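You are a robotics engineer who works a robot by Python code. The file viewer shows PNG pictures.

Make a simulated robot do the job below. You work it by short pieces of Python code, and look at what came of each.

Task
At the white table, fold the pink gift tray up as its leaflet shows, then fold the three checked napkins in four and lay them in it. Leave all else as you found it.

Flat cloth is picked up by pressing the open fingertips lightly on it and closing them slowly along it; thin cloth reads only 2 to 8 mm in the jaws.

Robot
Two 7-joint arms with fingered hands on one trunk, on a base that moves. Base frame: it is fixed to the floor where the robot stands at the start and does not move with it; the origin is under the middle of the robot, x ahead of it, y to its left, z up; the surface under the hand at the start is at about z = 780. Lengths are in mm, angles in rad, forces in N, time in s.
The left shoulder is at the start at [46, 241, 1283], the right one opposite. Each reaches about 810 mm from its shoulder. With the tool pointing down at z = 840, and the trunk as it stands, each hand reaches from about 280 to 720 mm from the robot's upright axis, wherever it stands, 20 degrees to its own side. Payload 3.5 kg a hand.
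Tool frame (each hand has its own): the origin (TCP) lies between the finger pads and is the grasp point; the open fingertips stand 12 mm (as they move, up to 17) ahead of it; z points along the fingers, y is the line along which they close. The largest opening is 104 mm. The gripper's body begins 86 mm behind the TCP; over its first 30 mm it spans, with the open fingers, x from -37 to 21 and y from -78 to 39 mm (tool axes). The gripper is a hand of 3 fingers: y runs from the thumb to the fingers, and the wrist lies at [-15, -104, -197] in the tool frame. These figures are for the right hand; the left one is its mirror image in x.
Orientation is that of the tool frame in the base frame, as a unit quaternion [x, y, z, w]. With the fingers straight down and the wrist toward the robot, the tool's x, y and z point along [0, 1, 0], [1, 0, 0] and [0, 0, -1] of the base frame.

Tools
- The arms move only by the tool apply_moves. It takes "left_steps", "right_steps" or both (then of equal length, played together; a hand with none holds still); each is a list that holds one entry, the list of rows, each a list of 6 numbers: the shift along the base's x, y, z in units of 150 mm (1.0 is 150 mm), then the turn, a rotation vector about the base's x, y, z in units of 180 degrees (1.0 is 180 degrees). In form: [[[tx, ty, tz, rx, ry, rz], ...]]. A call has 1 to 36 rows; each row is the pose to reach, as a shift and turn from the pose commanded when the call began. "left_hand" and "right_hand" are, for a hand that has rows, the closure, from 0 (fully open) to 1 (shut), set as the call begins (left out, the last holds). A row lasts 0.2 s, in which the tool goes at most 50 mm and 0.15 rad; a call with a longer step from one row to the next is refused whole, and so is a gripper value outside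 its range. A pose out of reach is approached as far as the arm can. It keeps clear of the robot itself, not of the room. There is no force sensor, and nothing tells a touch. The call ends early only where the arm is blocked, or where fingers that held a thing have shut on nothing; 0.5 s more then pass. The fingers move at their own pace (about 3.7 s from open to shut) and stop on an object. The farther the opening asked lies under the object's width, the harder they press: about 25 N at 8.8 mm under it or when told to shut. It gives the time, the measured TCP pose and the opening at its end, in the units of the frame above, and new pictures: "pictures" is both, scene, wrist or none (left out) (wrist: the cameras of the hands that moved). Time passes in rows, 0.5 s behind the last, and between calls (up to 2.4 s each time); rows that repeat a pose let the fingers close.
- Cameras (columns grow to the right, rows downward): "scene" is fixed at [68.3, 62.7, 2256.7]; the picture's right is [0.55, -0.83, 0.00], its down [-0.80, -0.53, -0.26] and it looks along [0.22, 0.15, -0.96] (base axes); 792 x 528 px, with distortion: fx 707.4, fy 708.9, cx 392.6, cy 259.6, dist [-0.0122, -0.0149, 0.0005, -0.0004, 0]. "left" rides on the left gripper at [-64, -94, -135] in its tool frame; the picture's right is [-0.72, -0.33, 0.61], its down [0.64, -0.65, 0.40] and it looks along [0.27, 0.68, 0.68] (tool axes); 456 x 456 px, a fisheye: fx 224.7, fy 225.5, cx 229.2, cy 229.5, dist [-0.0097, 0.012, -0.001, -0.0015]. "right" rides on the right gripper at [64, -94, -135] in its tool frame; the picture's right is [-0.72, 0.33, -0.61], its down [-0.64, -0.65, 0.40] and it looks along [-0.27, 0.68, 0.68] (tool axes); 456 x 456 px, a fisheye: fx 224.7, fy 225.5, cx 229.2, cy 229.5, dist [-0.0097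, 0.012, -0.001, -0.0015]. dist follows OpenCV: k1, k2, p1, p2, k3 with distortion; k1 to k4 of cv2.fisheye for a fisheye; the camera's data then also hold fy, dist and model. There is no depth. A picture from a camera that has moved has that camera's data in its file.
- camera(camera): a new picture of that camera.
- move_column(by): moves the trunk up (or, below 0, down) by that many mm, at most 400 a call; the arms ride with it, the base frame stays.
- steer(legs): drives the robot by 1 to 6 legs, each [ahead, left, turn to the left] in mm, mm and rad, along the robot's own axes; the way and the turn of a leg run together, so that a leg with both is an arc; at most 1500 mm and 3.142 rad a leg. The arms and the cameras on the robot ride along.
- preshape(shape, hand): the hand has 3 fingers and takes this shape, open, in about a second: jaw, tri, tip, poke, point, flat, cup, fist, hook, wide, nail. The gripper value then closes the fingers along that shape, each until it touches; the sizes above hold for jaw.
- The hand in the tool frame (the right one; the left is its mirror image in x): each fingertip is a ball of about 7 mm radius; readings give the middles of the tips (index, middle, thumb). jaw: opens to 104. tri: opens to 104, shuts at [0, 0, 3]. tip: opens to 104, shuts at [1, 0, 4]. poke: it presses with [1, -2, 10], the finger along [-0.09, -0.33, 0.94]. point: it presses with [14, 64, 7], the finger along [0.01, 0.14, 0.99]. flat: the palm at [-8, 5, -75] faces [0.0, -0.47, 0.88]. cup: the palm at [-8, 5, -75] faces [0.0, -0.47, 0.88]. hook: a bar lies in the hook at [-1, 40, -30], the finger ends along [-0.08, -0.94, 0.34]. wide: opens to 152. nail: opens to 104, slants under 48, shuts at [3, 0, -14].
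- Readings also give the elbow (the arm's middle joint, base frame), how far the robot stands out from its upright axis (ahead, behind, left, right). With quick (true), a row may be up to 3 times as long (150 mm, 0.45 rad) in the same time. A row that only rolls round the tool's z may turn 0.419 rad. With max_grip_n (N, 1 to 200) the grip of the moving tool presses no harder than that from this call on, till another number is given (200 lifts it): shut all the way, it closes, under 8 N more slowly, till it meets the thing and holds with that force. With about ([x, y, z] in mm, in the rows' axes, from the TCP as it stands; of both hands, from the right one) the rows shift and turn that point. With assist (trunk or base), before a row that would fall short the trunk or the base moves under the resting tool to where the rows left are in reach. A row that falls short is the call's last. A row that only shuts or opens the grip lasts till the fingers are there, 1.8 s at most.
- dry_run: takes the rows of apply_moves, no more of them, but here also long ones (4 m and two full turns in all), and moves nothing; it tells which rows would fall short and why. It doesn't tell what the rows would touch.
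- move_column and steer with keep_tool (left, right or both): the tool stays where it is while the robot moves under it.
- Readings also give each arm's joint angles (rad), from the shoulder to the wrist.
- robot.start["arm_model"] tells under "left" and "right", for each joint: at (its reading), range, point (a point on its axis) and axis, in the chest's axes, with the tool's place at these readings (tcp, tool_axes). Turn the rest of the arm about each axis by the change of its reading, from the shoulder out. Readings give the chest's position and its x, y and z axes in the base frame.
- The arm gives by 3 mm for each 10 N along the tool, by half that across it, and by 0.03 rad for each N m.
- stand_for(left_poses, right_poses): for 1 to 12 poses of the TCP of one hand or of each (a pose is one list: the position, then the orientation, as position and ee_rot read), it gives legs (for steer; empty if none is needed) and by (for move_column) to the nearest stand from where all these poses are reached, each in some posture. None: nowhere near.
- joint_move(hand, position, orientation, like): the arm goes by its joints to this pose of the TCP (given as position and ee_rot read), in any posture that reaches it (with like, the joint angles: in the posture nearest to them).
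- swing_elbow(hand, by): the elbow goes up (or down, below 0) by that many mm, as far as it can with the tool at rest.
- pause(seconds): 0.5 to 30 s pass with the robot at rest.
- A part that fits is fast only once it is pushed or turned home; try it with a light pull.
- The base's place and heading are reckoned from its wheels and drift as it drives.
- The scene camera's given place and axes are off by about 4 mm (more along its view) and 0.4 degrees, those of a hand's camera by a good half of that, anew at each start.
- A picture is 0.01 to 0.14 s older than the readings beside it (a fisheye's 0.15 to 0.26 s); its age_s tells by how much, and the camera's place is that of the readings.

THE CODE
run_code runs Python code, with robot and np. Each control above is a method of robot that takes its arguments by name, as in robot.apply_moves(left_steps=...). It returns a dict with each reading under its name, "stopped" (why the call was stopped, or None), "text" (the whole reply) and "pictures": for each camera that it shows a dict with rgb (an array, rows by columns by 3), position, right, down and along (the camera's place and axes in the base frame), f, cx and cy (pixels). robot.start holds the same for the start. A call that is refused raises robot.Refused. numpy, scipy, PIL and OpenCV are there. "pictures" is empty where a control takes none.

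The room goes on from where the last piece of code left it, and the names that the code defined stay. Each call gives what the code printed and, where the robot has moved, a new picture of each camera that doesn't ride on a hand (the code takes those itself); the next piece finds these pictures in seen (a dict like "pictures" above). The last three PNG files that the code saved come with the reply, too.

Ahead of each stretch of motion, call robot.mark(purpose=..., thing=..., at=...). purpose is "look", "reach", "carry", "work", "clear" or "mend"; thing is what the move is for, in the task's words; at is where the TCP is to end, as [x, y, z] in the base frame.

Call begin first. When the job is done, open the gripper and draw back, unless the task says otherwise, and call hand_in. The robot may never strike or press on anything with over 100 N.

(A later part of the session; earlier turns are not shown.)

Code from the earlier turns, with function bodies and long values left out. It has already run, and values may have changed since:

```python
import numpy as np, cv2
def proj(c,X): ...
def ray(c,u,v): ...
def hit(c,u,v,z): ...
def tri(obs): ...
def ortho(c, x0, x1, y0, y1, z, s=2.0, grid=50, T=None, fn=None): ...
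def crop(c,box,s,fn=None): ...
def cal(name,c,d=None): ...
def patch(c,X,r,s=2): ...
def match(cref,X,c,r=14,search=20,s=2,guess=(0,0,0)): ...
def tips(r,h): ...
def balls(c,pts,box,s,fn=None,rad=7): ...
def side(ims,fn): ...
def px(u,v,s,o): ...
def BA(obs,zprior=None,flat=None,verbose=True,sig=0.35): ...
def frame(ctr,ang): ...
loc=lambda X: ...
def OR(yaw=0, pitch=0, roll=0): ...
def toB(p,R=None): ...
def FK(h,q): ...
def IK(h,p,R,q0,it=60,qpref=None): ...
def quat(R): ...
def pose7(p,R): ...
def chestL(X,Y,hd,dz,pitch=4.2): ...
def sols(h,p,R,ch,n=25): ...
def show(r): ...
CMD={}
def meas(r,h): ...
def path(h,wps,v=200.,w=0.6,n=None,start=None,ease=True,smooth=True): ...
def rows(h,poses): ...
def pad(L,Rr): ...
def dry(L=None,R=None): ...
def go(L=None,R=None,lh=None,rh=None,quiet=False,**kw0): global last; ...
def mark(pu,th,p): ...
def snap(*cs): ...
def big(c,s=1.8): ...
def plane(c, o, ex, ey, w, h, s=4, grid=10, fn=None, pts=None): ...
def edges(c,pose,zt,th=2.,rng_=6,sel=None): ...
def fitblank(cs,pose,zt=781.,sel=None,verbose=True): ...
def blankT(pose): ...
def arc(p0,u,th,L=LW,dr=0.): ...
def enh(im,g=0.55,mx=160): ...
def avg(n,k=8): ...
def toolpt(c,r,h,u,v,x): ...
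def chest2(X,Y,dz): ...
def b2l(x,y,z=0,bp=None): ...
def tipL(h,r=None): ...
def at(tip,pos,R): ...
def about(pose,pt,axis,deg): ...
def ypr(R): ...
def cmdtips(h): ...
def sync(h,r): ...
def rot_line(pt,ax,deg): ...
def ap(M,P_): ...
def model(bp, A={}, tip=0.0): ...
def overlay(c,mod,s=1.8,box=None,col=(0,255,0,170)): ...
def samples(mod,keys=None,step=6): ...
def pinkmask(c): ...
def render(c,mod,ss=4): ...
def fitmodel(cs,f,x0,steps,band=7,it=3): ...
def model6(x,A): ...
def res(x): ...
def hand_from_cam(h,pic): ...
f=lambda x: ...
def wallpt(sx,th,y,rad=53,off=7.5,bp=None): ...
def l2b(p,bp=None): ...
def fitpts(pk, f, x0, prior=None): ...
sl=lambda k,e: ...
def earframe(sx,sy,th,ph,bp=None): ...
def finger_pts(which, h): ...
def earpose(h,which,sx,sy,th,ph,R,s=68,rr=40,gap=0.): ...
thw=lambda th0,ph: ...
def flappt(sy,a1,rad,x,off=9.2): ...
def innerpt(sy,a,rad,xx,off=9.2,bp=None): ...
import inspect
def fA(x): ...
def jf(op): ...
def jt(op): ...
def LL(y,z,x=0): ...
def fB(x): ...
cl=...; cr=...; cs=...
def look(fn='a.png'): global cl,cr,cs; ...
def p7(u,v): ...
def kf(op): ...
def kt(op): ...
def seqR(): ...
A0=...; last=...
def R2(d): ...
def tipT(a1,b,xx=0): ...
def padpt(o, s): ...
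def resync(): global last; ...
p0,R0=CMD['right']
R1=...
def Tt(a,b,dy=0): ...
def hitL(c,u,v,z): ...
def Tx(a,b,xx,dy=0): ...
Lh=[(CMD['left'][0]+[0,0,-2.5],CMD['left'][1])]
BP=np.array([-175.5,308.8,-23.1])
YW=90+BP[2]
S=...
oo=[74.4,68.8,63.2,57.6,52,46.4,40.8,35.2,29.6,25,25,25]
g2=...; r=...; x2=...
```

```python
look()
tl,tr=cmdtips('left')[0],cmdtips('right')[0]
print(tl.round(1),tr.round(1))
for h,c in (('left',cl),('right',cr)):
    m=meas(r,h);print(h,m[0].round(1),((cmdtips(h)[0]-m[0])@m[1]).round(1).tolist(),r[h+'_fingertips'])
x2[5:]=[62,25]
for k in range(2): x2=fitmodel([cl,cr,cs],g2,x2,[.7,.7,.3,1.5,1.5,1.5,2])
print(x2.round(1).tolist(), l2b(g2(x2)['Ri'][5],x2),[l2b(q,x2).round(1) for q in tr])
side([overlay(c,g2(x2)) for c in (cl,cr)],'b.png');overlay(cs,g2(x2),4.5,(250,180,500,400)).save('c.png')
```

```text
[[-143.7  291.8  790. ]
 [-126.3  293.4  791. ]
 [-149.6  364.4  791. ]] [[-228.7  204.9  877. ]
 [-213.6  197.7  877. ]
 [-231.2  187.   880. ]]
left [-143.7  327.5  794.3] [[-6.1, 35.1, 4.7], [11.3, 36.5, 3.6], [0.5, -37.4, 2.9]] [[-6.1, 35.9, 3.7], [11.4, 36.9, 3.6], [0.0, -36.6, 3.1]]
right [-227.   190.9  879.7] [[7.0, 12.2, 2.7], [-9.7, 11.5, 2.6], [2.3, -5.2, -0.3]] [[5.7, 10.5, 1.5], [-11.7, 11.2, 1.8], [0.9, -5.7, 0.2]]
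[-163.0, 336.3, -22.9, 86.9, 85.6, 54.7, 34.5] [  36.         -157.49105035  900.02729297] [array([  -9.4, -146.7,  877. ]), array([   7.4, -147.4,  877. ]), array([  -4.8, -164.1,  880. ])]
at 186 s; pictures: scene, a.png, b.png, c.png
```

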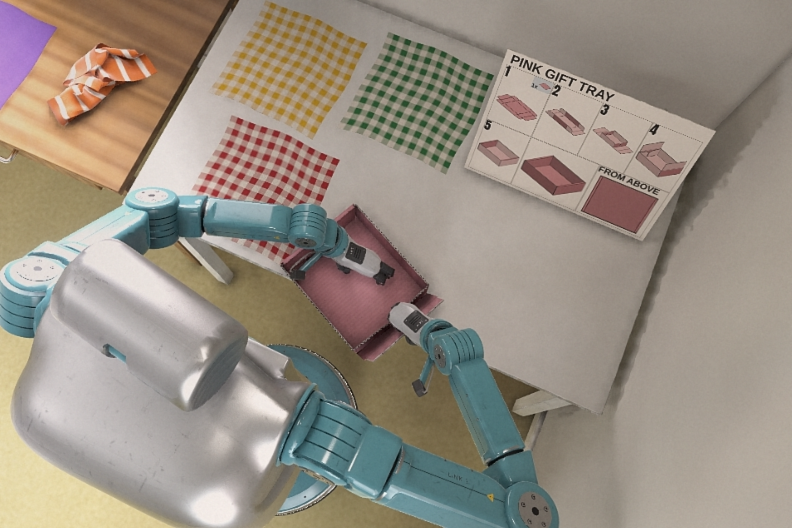

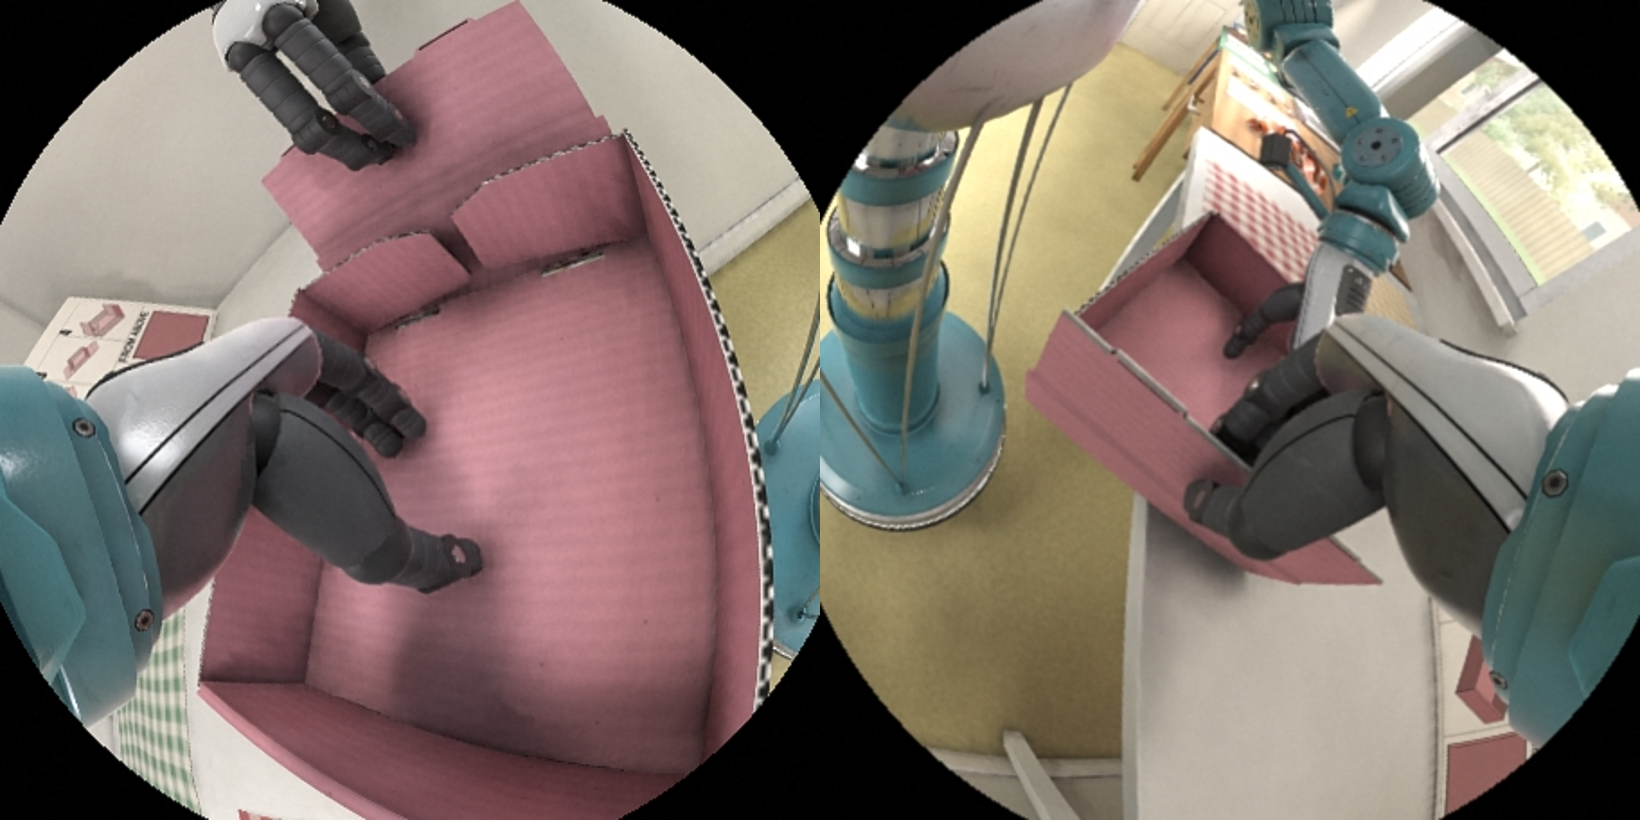

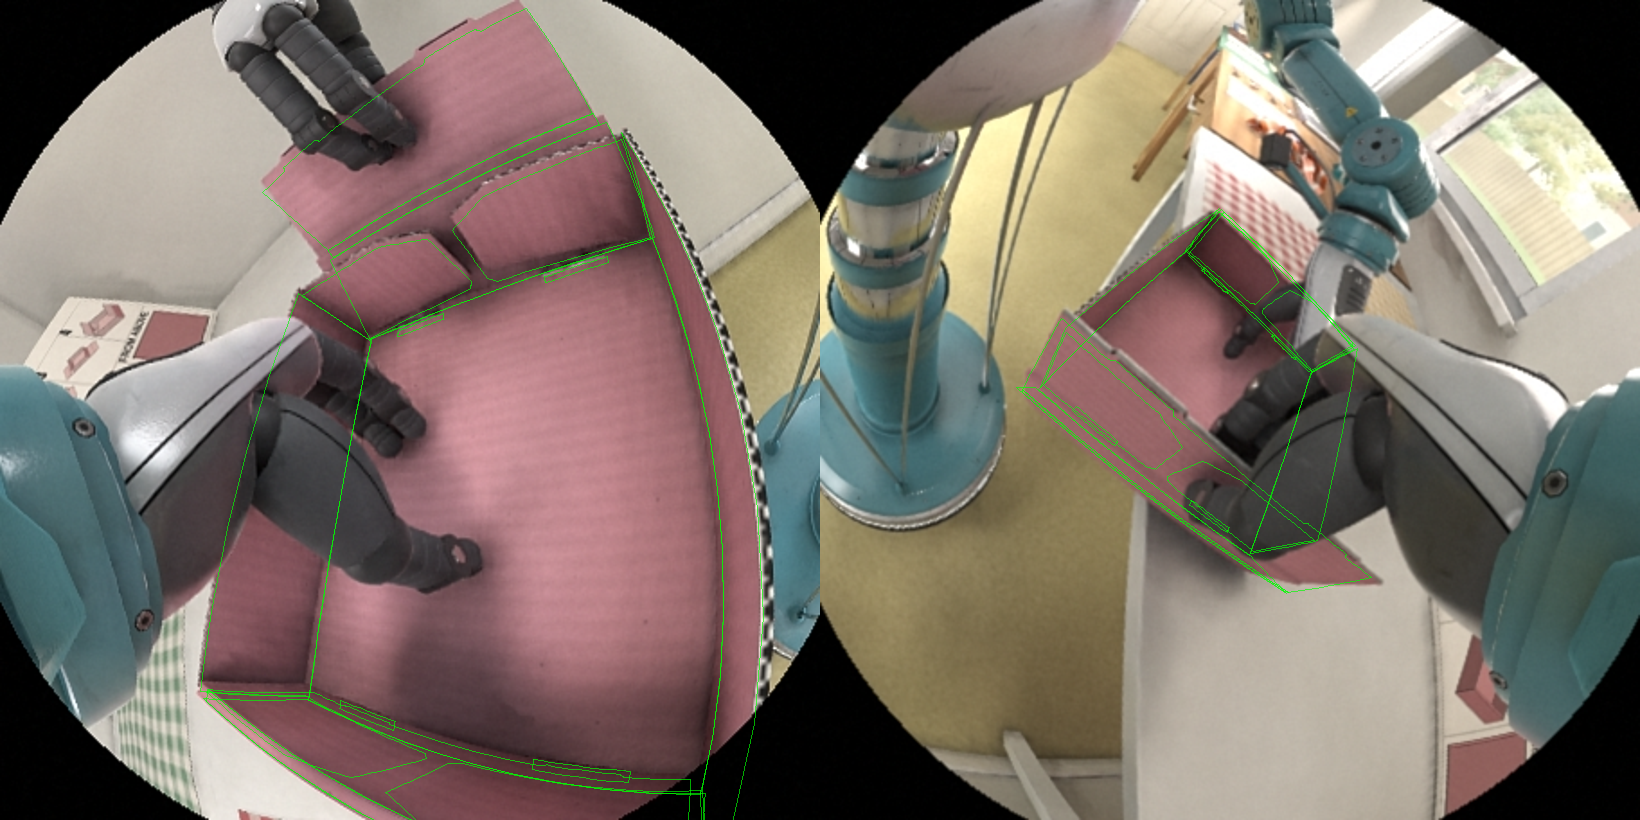

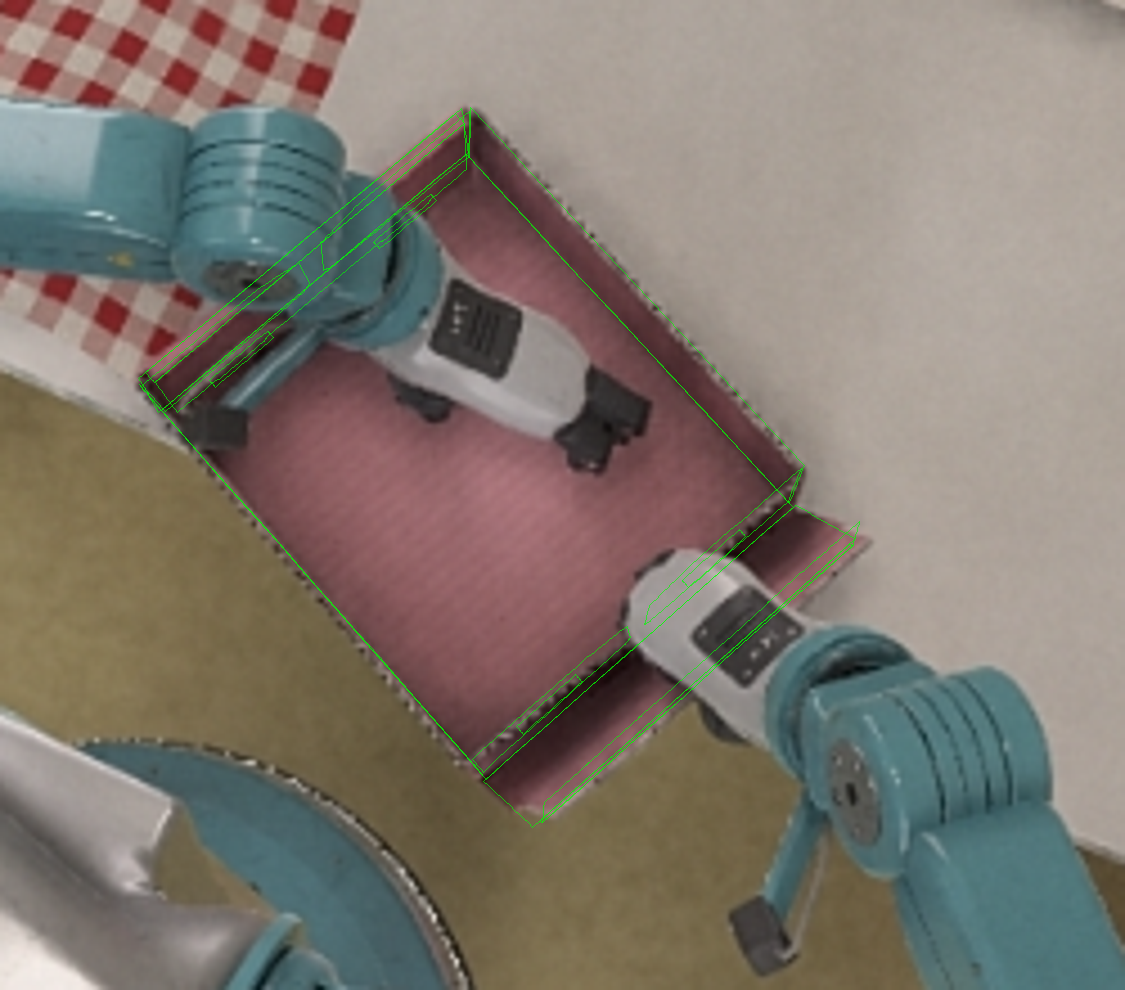

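```python
pk=[(cl,(520,1),1.8,lambda m:m['Ri'][10]),(cl,(262,181),1.8,lambda m:m['Ri'][1]),(cl,(603,116),1.8,lambda m:m['R'][2]),(cl,(626,131),1.8,lambda m:m['N'][2]),(cl,(296,290),1.8,lambda m:m['F'][2]),(cl,(200,684),1.8,lambda m:m['F'][1]),
(cr,(244,311),1.8,lambda m:m['Ri'][10]),(cr,(562,582),1.8,lambda m:m['Ri'][1]),(cr,(207,372),1.8,lambda m:m['R'][2]),(cr,(480,583),1.8,lambda m:m['R'][1]),(cr,(393,213),1.8,lambda m:m['N'][1]),
(cl,(572,263),1.8,lambda m:m['slot-1-1'].mean(0)),(cl,(418,318),1.8,lambda m:m['slot1-1'].mean(0)),
(cs,(250*4.5+470,180*4.5+107),4.5,lambda m:m['F'][1]),(cs,(250*4.5+806,180*4.5+468),4.5,lambda m:m['F'][2]),(cs,(250*4.5+873,180*4.5+541),4.5,lambda m:m['Ri'][1])]
x2=fitpts(pk,g2,[-164,331,-23,87,86,60,25]);print(x2.round(1).tolist())
BP=x2[:3].copy();YW=90+BP[2]
side([overlay(c,g2(x2)) for c in (cl,cr)],'b.png')
for h in ('left','right'): CMD[h]=meas(r,h)
sync('left',r)
CMD['right']=(CMD['right'][0]+(tr-loc(tips(r,'right'))).mean(0),CMD['right'][1])
pinR=np.array([-1.0,2.6,1.0])
pp=l2b(CMD['right'][0]+CMD['right'][1]@pinR);print(pp,[l2b(q).round(0) for q in tl])
a,b=x2[5:7]
for rr in (36,40,44): print(rr,l2b(innerpt(-1,(a,b/2,b/2),rr,0,off=0)))
```

```text
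[-163.8  332.5  -23.1   84.3   85.1   66.4   12.9] rms 1.49
[-163.8, 332.5, -23.1, 84.3, 85.1, 66.4, 12.9]
sync left [-0.3  0.6 -0. ] [-80.1   0.5  -0.2] [-80.1   0.5  -0.2]
[  -3.21205001 -151.63368474  878.17924614] [array([ 34., -30., 790.]), array([ 50., -21., 791.]), array([  1.,  35., 791.])]
36 [ 3.47639086e-15 -1.52058270e+02  8.79758385e+02]
40 [ 2.85132425e-15 -1.52800745e+02  8.83688872e+02]
44 [-4.87916972e-15 -1.53543221e+02  8.87619359e+02]
at 186 s; pictures: scene, b.png
```

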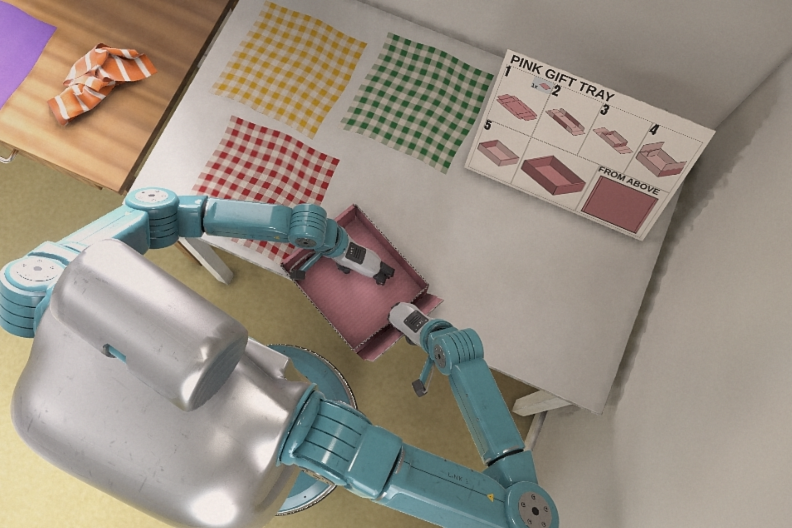

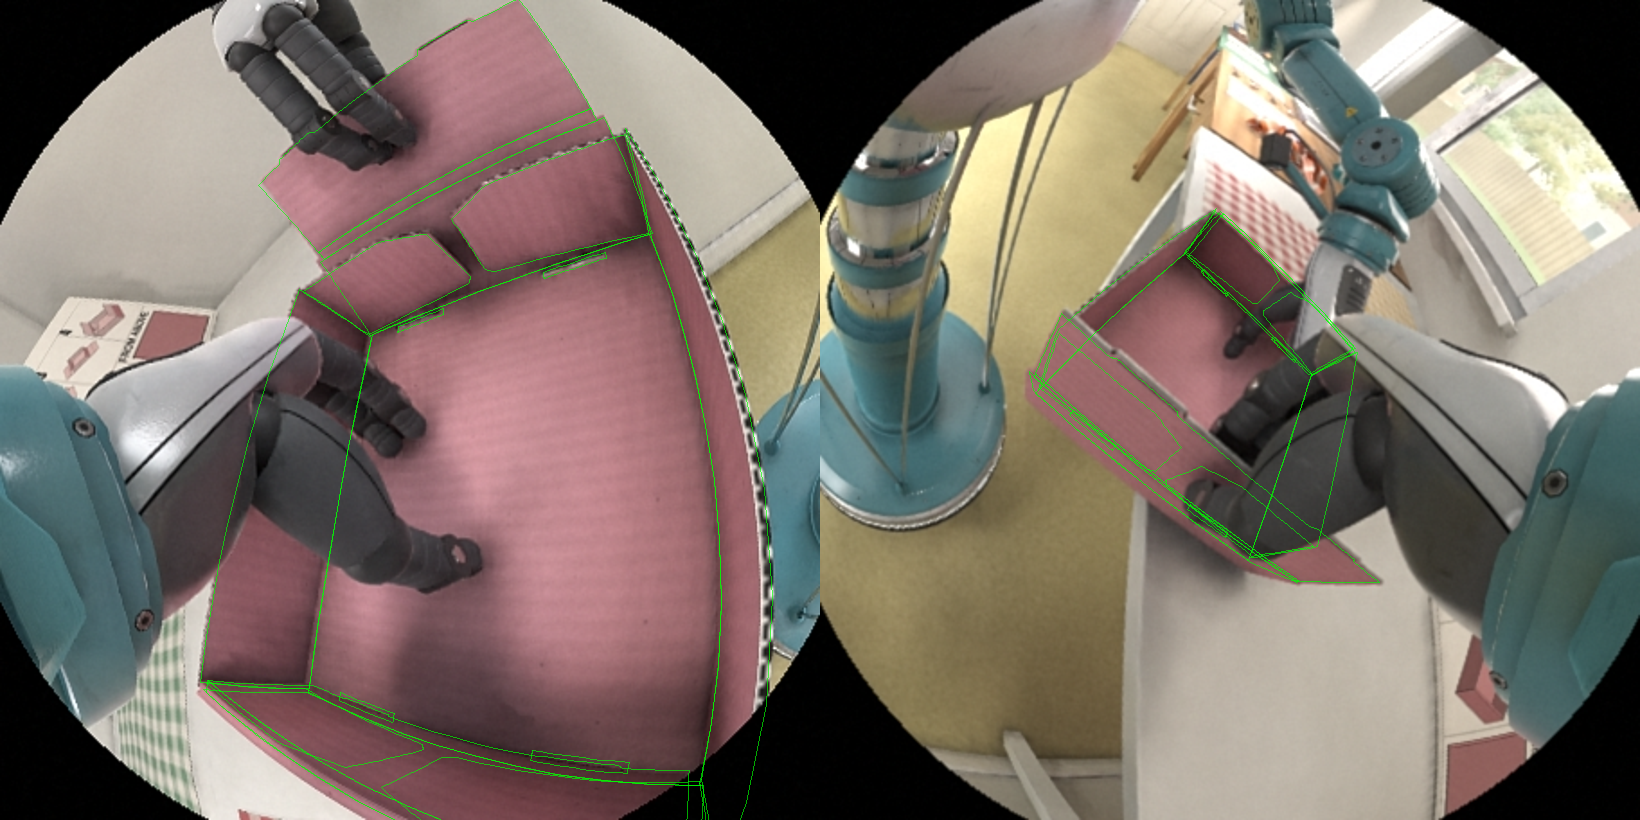

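```python
seq=[(68,13,0),(75,14,-2),(83,17,-6),(89,23,-11),(92,33,-15),(92,44,-19),(92,52,-22),(92,52,-22),(89,40,-16),(80,32,-10),(68,28,-3),(57,26,4),(50,25,9)]
S=[at(pinR,innerpt(-1,(a,b/2,b/2),34.5,-3,off=0),OR(YW,p)) for a,b,p in seq]
Lh=[(np.r_[CMD['left'][0][:2],785.5],OR(-80))]
if dry(Lh,S):
    mark('work','pink gift tray, right end wall',S[6][0])
    try:
        r=go(Lh,S[:7]);print(r['right_fingertips'])
        look()
        x2[5:]=[92,50]
        side([overlay(c,g2(x2)) for c in (cl,cr)],'b.png')
    except RuntimeError: r=last;resync();look()
```

```text
DRY: every row is in reach
L p [-143.4  325.3  794. ] ypr [-80.1   0.2   0.1] gap 58.7 jaw elbow [-261.  683. 1028.] q [ 0.85  0.1  -1.36  1.38 -2.24  0.87  2.9 ]
    off [ 0.6 -2.7  8.5] tips [[-143.6, 290.8, 790.0], [-126.5, 291.6, 791.5], [-149.9, 363.5, 790.8]]
R p [-201.3  252.6  872.5] ypr [ 66.9 -22.4  -0.2] gap 26.3 jaw elbow [-360.    7. 1039.] q [ 0.49  0.76 -0.76  2.2   0.89 -1.59 -0.15]
    off [ 0.3 -1.6  1.1] tips [[-200.6, 270.3, 861.7], [-184.9, 263.7, 861.5], [-210.0, 231.5, 879.2]]
t 188.2 stopped None chest [-492.  440. 1247.] pitch 5.5 base [-49.8, 364.8, 0.153]
[[6.4, 19.4, 3.6], [-10.6, 19.6, 3.8], [-0.3, -23.7, 2.5]]
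at 188 s; pictures: scene, a.png, b.png
```

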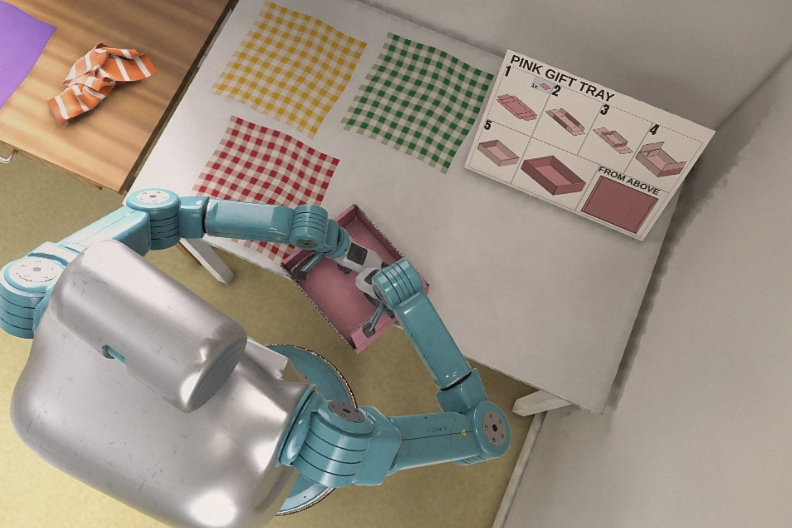

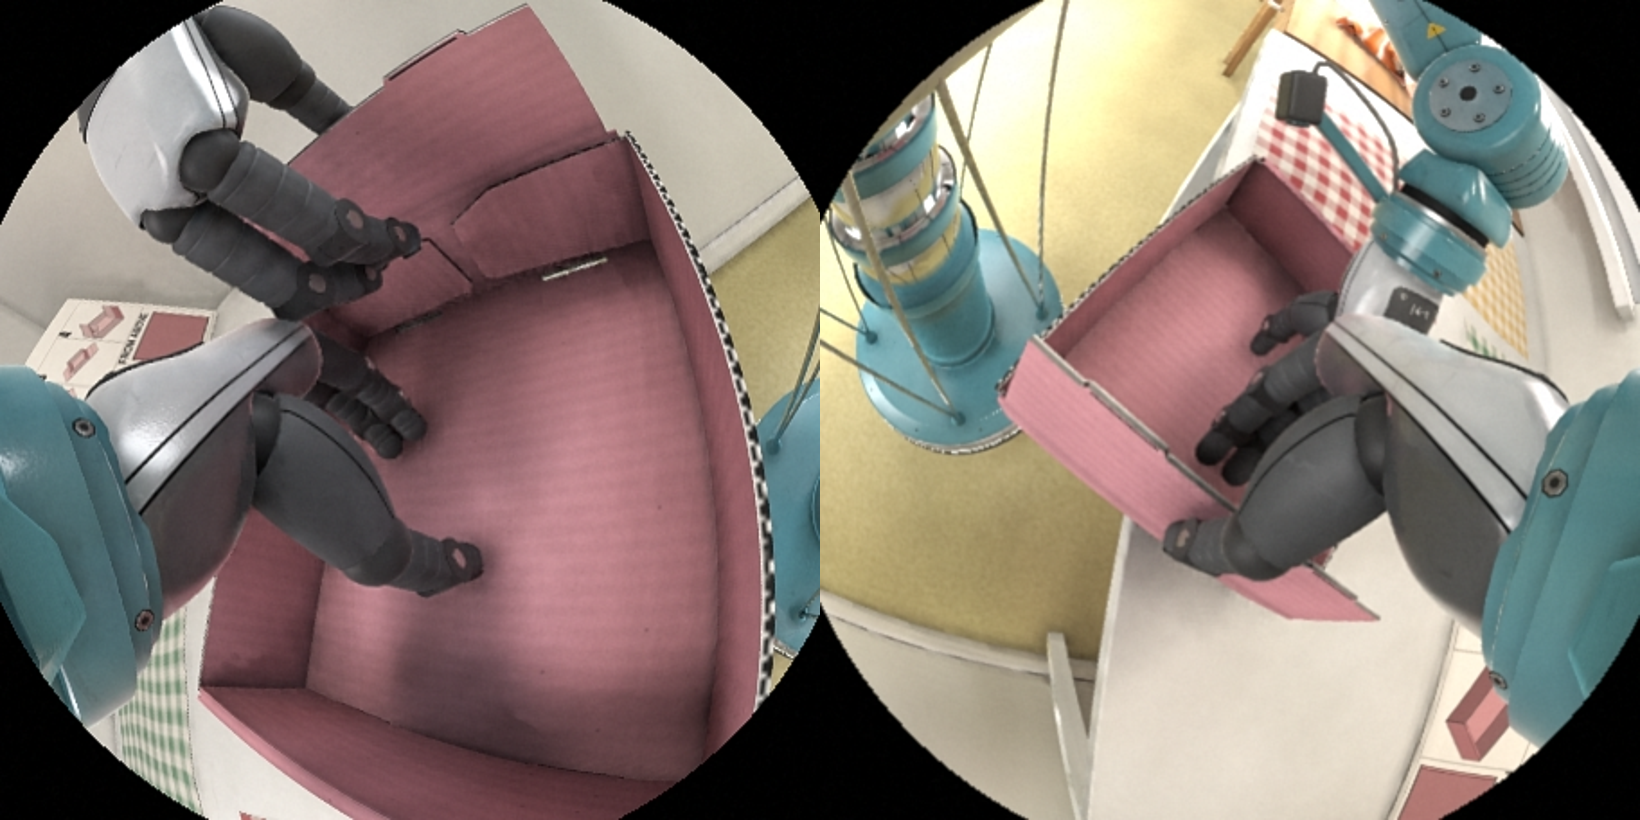

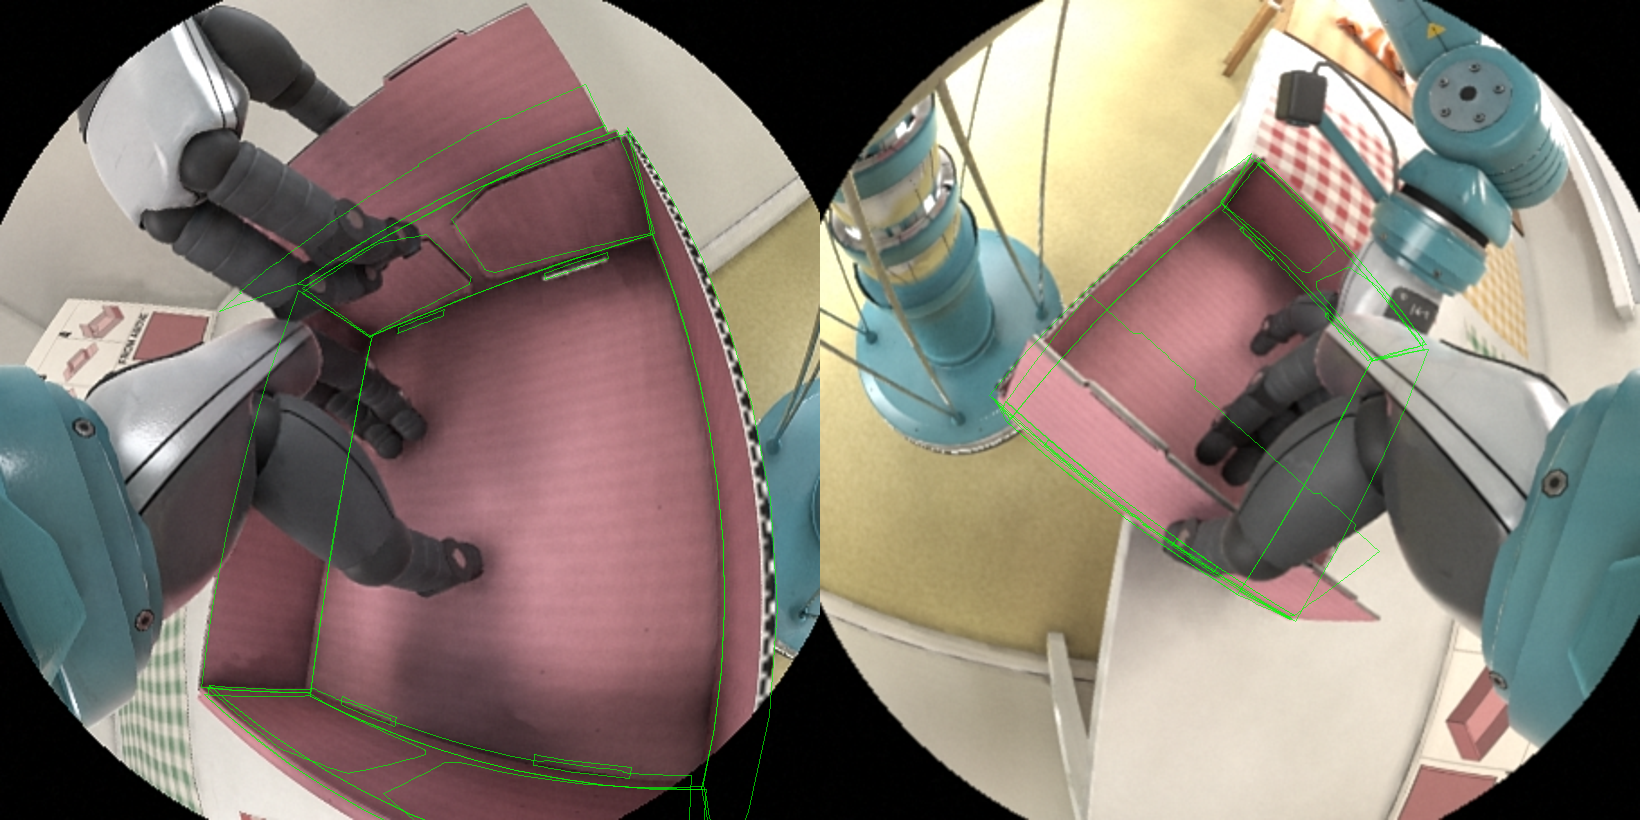

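```python
S=[at(kt(25),innerpt(-1,(a,b/2,b/2),rr,-2,off=8.5),OR(YW,p)) for a,b,rr,p in ((88,17,32,-18),(80,14,33,-11),(71,12,35,-4),(62,10,37,3),(54,8,39,10))]
S+=[at(kt(25),b2l(-2,-203,864),OR(YW,16))]
S2=path('right',[at(kf(56),b2l(0,-178,902),OR(YW,24)),at(kf(56),b2l(0,-212,905),OR(YW,30)),at(kf(56),b2l(0,-232,885),OR(YW,33))],start=S[-1],v=70,w=.4)
p0=CMD['left'][0];p1=b2l(4,26,0)
Lh=[CMD['left'],(p0+[0,0,8],OR(-80)),(np.r_[p0[:2]*.8+p1[:2]*.2,802],OR(-80)),(np.r_[p0[:2]*.4+p1[:2]*.6,804],OR(-80)),(np.r_[p1[:2],801],OR(-80)),(np.r_[p1[:2],791],OR(-80)),(np.r_[p1[:2],785],OR(-80))]
print([(l2b(p+Q@kt(25))[1:].round(0).tolist(),l2b(p+Q@kf(25))[1:].round(0).tolist()) for (p,Q) in S])
print([(l2b(p+Q@kt(56))[1:].round(0).tolist(),l2b(p+Q@kf(56))[1:].round(0).tolist()) for (p,Q) in S2])
if dry([CMD['left']]*len(S)+Lh,S+S2):
    mark('reach','pink gift tray, outside of the right inner wall',S2[-1][0])
    try:
        go(R=S,quiet=True)
        r=go(Lh,S2,rh=1-56/104)
    except RuntimeError: r=last;resync()
    look()
    x2[5:]=[48,5]
    for k in range(2): x2=fitmodel([cl,cr,cs],g2,x2,[.7,.7,.3,1.5,1.5,1.5,2])
    print(x2.round(1).tolist(), l2b(g2(x2)['Ri'][5],x2),[l2b(q,x2).round(1) for q in loc(tips(r,'right'))])
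    side([overlay(c,g2(x2)) for c in (cl,cr)],'b.png');overlay(cs,g2(x2),4.5,(250,180,500,400)).save('c.png')
```

```text
[([-119.0, 883.0], [-82.0, 870.0]), ([-136.0, 883.0], [-96.0, 874.0]), ([-153.0, 880.0], [-113.0, 876.0]), ([-170.0, 875.0], [-130.0, 876.0]), ([-185.0, 867.0], [-145.0, 873.0]), ([-203.0, 864.0], [-164.0, 874.0])]
[([-223.0, 865.0], [-155.0, 885.0]), ([-233.0, 872.0], [-166.0, 896.0]), ([-244.0, 874.0], [-179.0, 902.0]), ([-257.0, 873.0], [-193.0, 903.0]), ([-270.0, 871.0], [-207.0, 905.0]), ([-280.0, 867.0], [-219.0, 903.0]), ([-289.0, 855.0], [-228.0, 892.0]), ([-292.0, 847.0], [-232.0, 885.0])]
DRY: every row is in reach
L p [-149.   352.5  794.3] ypr [-80.1   0.1   0.2] gap 59.6 jaw elbow [-267.  710. 1025.] q [ 0.83  0.19 -1.34  1.49 -2.25  0.89  2.9 ]
    off [ 0.9 -2.4  9.3] tips [[-148.3, 315.4, 790.8], [-132.2, 318.9, 790.1], [-155.4, 390.6, 791.2]]
R p [-269.2   90.   870.2] ypr [66.8 33.1  0.1] gap 55.0 jaw elbow [-575.  -49. 1109.] q [-0.72  0.93  0.37  1.73  2.38 -1.15 -1.9 ]
    off [ 0.3 -0.9  1. ] tips [[-261.8, 121.2, 886.0], [-246.8, 114.9, 885.8], [-280.2, 63.1, 848.4]]
t 192.1 stopped None chest [-492.  440. 1248.] pitch 5.5 base [-49.8, 364.8, 0.153]
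[-159.8, 336.6, -23.8, 86.5, 89.0, 40.5, 1.9] [  36.         -216.89627907  867.40085506] [array([  -6.4, -238.2,  886. ]), array([   9.9, -238. ,  885.8]), array([ 2.000e-01, -2.989e+02,  8.484e+02])]
at 192 s; pictures: scene, a.png, b.png, c.png
```

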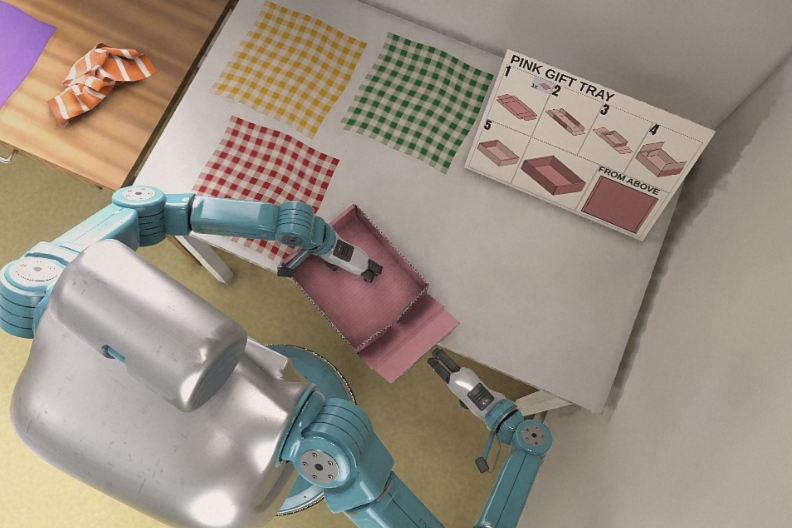

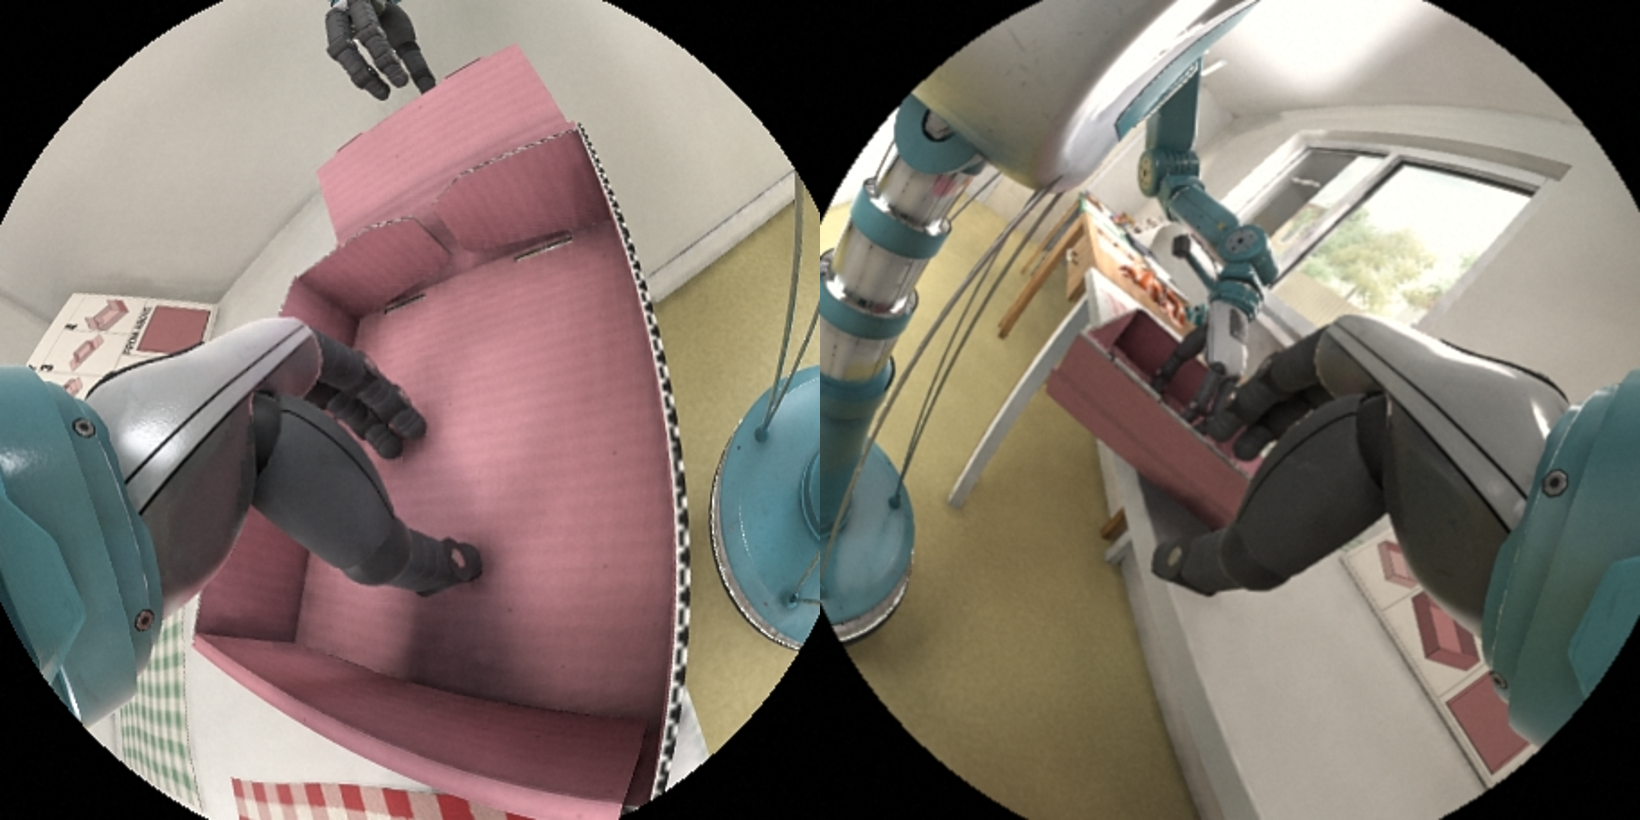

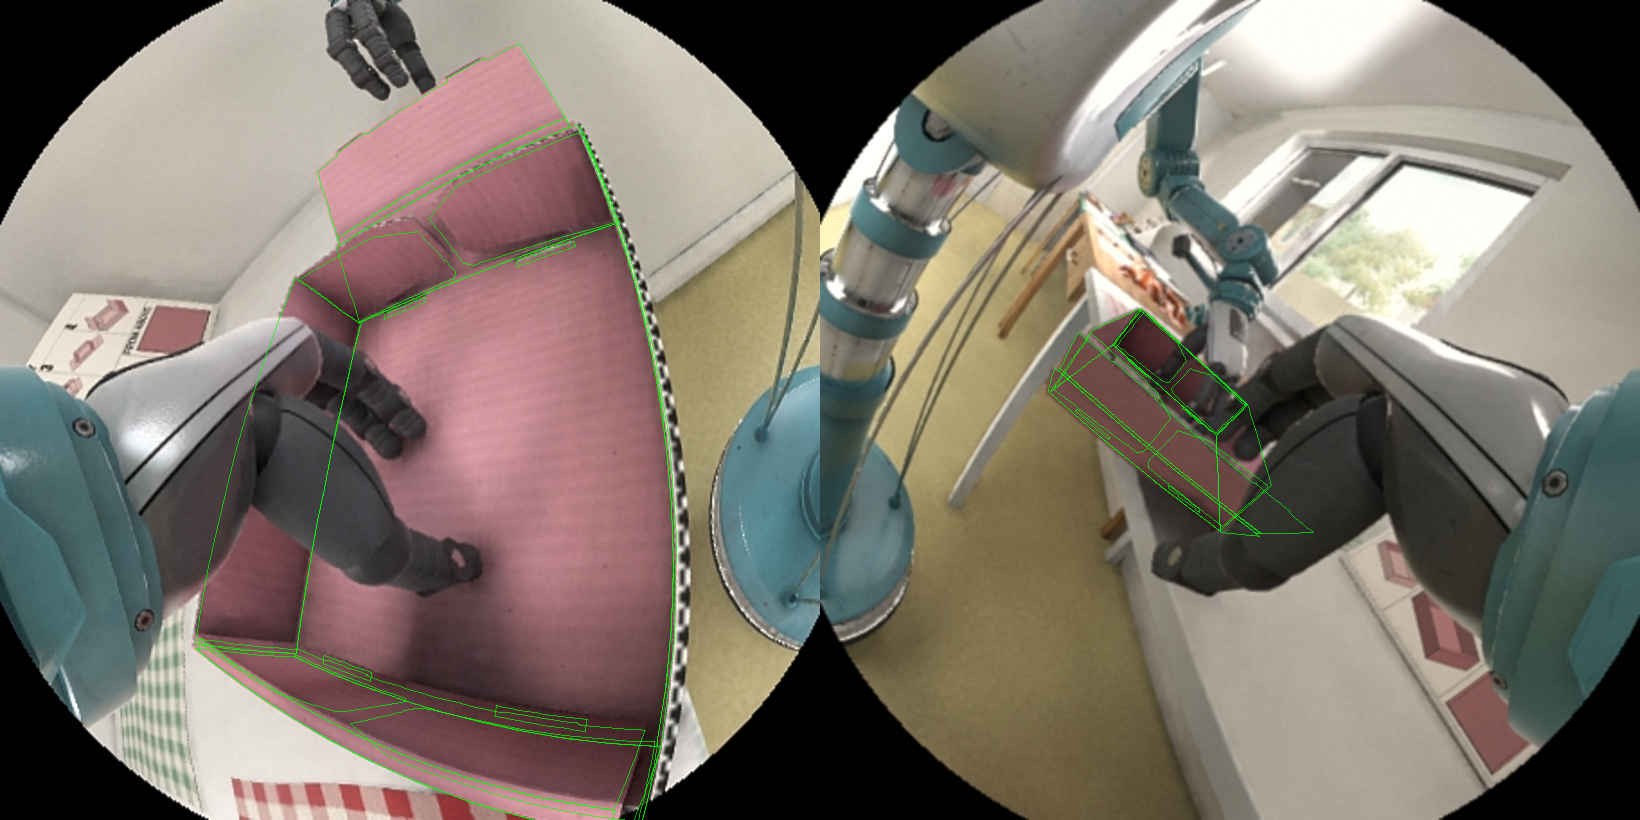

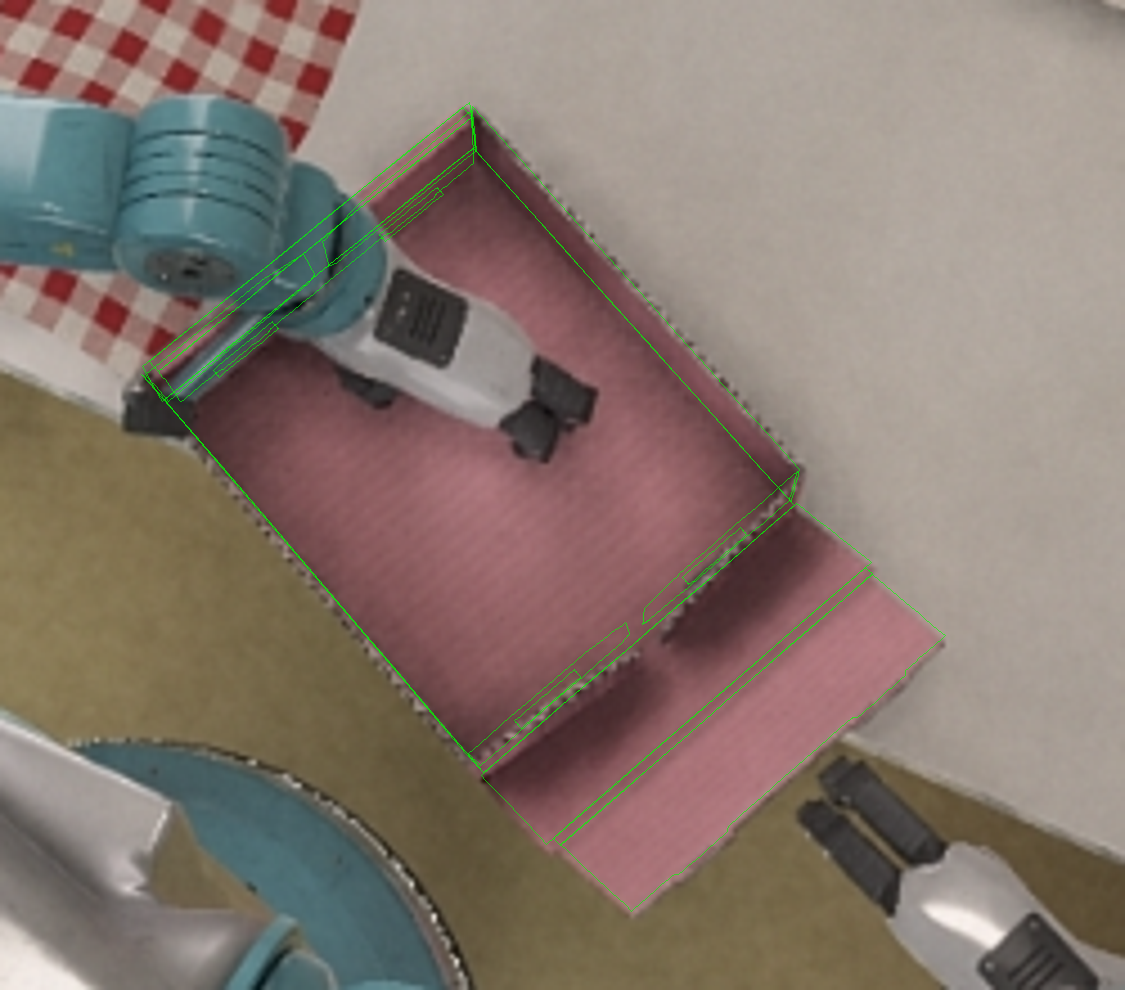

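```python
BP=np.array([-162,334,-23.4]);YW=90+BP[2]
def fb(a,b,dy=-4.3,dz=-17):
    q=l2b(tipT(a,b));return b2l(0,q[1]+dy,q[2]+dz)
S=[at(kf(52),b2l(0,-234,870),OR(YW,34)),at(kf(48),b2l(0,-231,854),OR(YW,35)),at(kf(48),b2l(0,-224,849),OR(YW,35))]
S+=[at(kf(48),fb(a,b,-3.5),OR(YW,35)) for a,b in ((42,5),(48,10),(56,14),(65,17))]
S+=[at(kf(48),innerpt(-1,(a,b/2,b/2),rr,0,off=8),OR(YW,p)) for a,b,rr,p in ((74,19,45,35),(83,21,45,34),(90,26,45,33),(92,36,45,32),(92,44,45,31))]
print([(l2b(p+Q@kt(48))[1:].round(0).tolist(),l2b(p+Q@kf(48))[1:].round(0).tolist()) for (p,Q) in S])
S2=[at(kf(48),innerpt(-1,(91,b/2,b/2),rr,0,off=of),OR(YW,p)) for b,rr,of,p in ((55,44,7,28),(68,44,6,23),(81,44,5.5,18),(94,44,5,13),(107,46,5,11),(120,47,5,9),(131,48,5.5,8),(136,49,5.5,8))]
print([(l2b(p+Q@kt(48))[1:].round(0).tolist(),l2b(p+Q@kf(48))[1:].round(0).tolist()) for (p,Q) in S2])
if dry(R=S+S2):
    mark('work','pink gift tray, right end wall',S[-1][0])
    try: r=go(R=S,rh=1-48/104)
    except RuntimeError: r=last;resync()
    print(r['right_fingertips'])
    look()
    x2[:3]=BP;x2[5:]=[91,42]
    for k in range(2): x2=fitmodel([cl,cr,cs],g2,x2,[.7,.7,.3,1.5,1.5,1.5,2])
    print(x2.round(1).tolist(), l2b(g2(x2)['Ri'][5],x2),[l2b(q,x2).round(1) for q in loc(tips(r,'right'))])
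    side([overlay(c,g2(x2)) for c in (cl,cr)],'b.png')
```

```text
[([-288.0, 834.0], [-236.0, 869.0]), ([-283.0, 819.0], [-231.0, 854.0]), ([-276.0, 814.0], [-224.0, 849.0]), ([-268.0, 820.0], [-216.0, 855.0]), ([-253.0, 833.0], [-201.0, 868.0]), ([-233.0, 844.0], [-181.0, 880.0]), ([-211.0, 853.0], [-159.0, 888.0]), ([-194.0, 858.0], [-142.0, 893.0]), ([-175.0, 861.0], [-122.0, 895.0]), ([-157.0, 860.0], [-104.0, 894.0]), ([-146.0, 857.0], [-92.0, 890.0]), ([-141.0, 855.0], [-86.0, 886.0])]
[([-137.0, 851.0], [-81.0, 880.0]), ([-133.0, 846.0], [-74.0, 870.0]), ([-130.0, 841.0], [-70.0, 860.0]), ([-129.0, 836.0], [-68.0, 849.0]), ([-128.0, 827.0], [-66.0, 838.0]), ([-131.0, 818.0], [-68.0, 827.0]), ([-134.0, 810.0], [-72.0, 818.0]), ([-136.0, 806.0], [-73.0, 814.0])]
DRY: every row is in reach
L p [-148.7  352.9  794.6] ypr [-80.1   0.5   0.3] gap 60.5 jaw elbow [-268.  712. 1025.] q [ 0.82  0.19 -1.34  1.49 -2.25  0.88  2.9 ]
    off [ 1.2 -1.9  9.6] tips [[-147.7, 315.5, 790.1], [-131.6, 318.3, 792.0], [-155.1, 391.1, 791.3]]
R p [-209.8  227.4  874.9] ypr [66.6 31.1 -0. ] gap 47.7 jaw elbow [-515.  -52. 1083.] q [-0.36  1.   -0.12  2.01  2.1  -0.68 -1.53]
    off [ 0.3 -1.9  1.1] tips [[-204.5, 254.0, 887.2], [-187.7, 249.7, 887.4], [-220.0, 203.3, 856.6]]
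t 195.0 stopped None chest [-492.  440. 1248.] pitch 5.5 base [-49.8, 364.8, 0.153]
[[5.7, 29.0, 3.2], [-11.4, 31.5, 4.4], [-0.2, -31.9, 2.1]]
[-159.3, 335.8, -24.3, 85.5, 91.6, 88.8, 47.5] [ 36.         -72.0484858  892.34787567] [array([ -7.5, -93.1, 887.2]), array([  9.5, -90.1, 887.4]), array([  -0.9, -145.7,  856.6])]
at 195 s; pictures: scene, a.png, b.png
```

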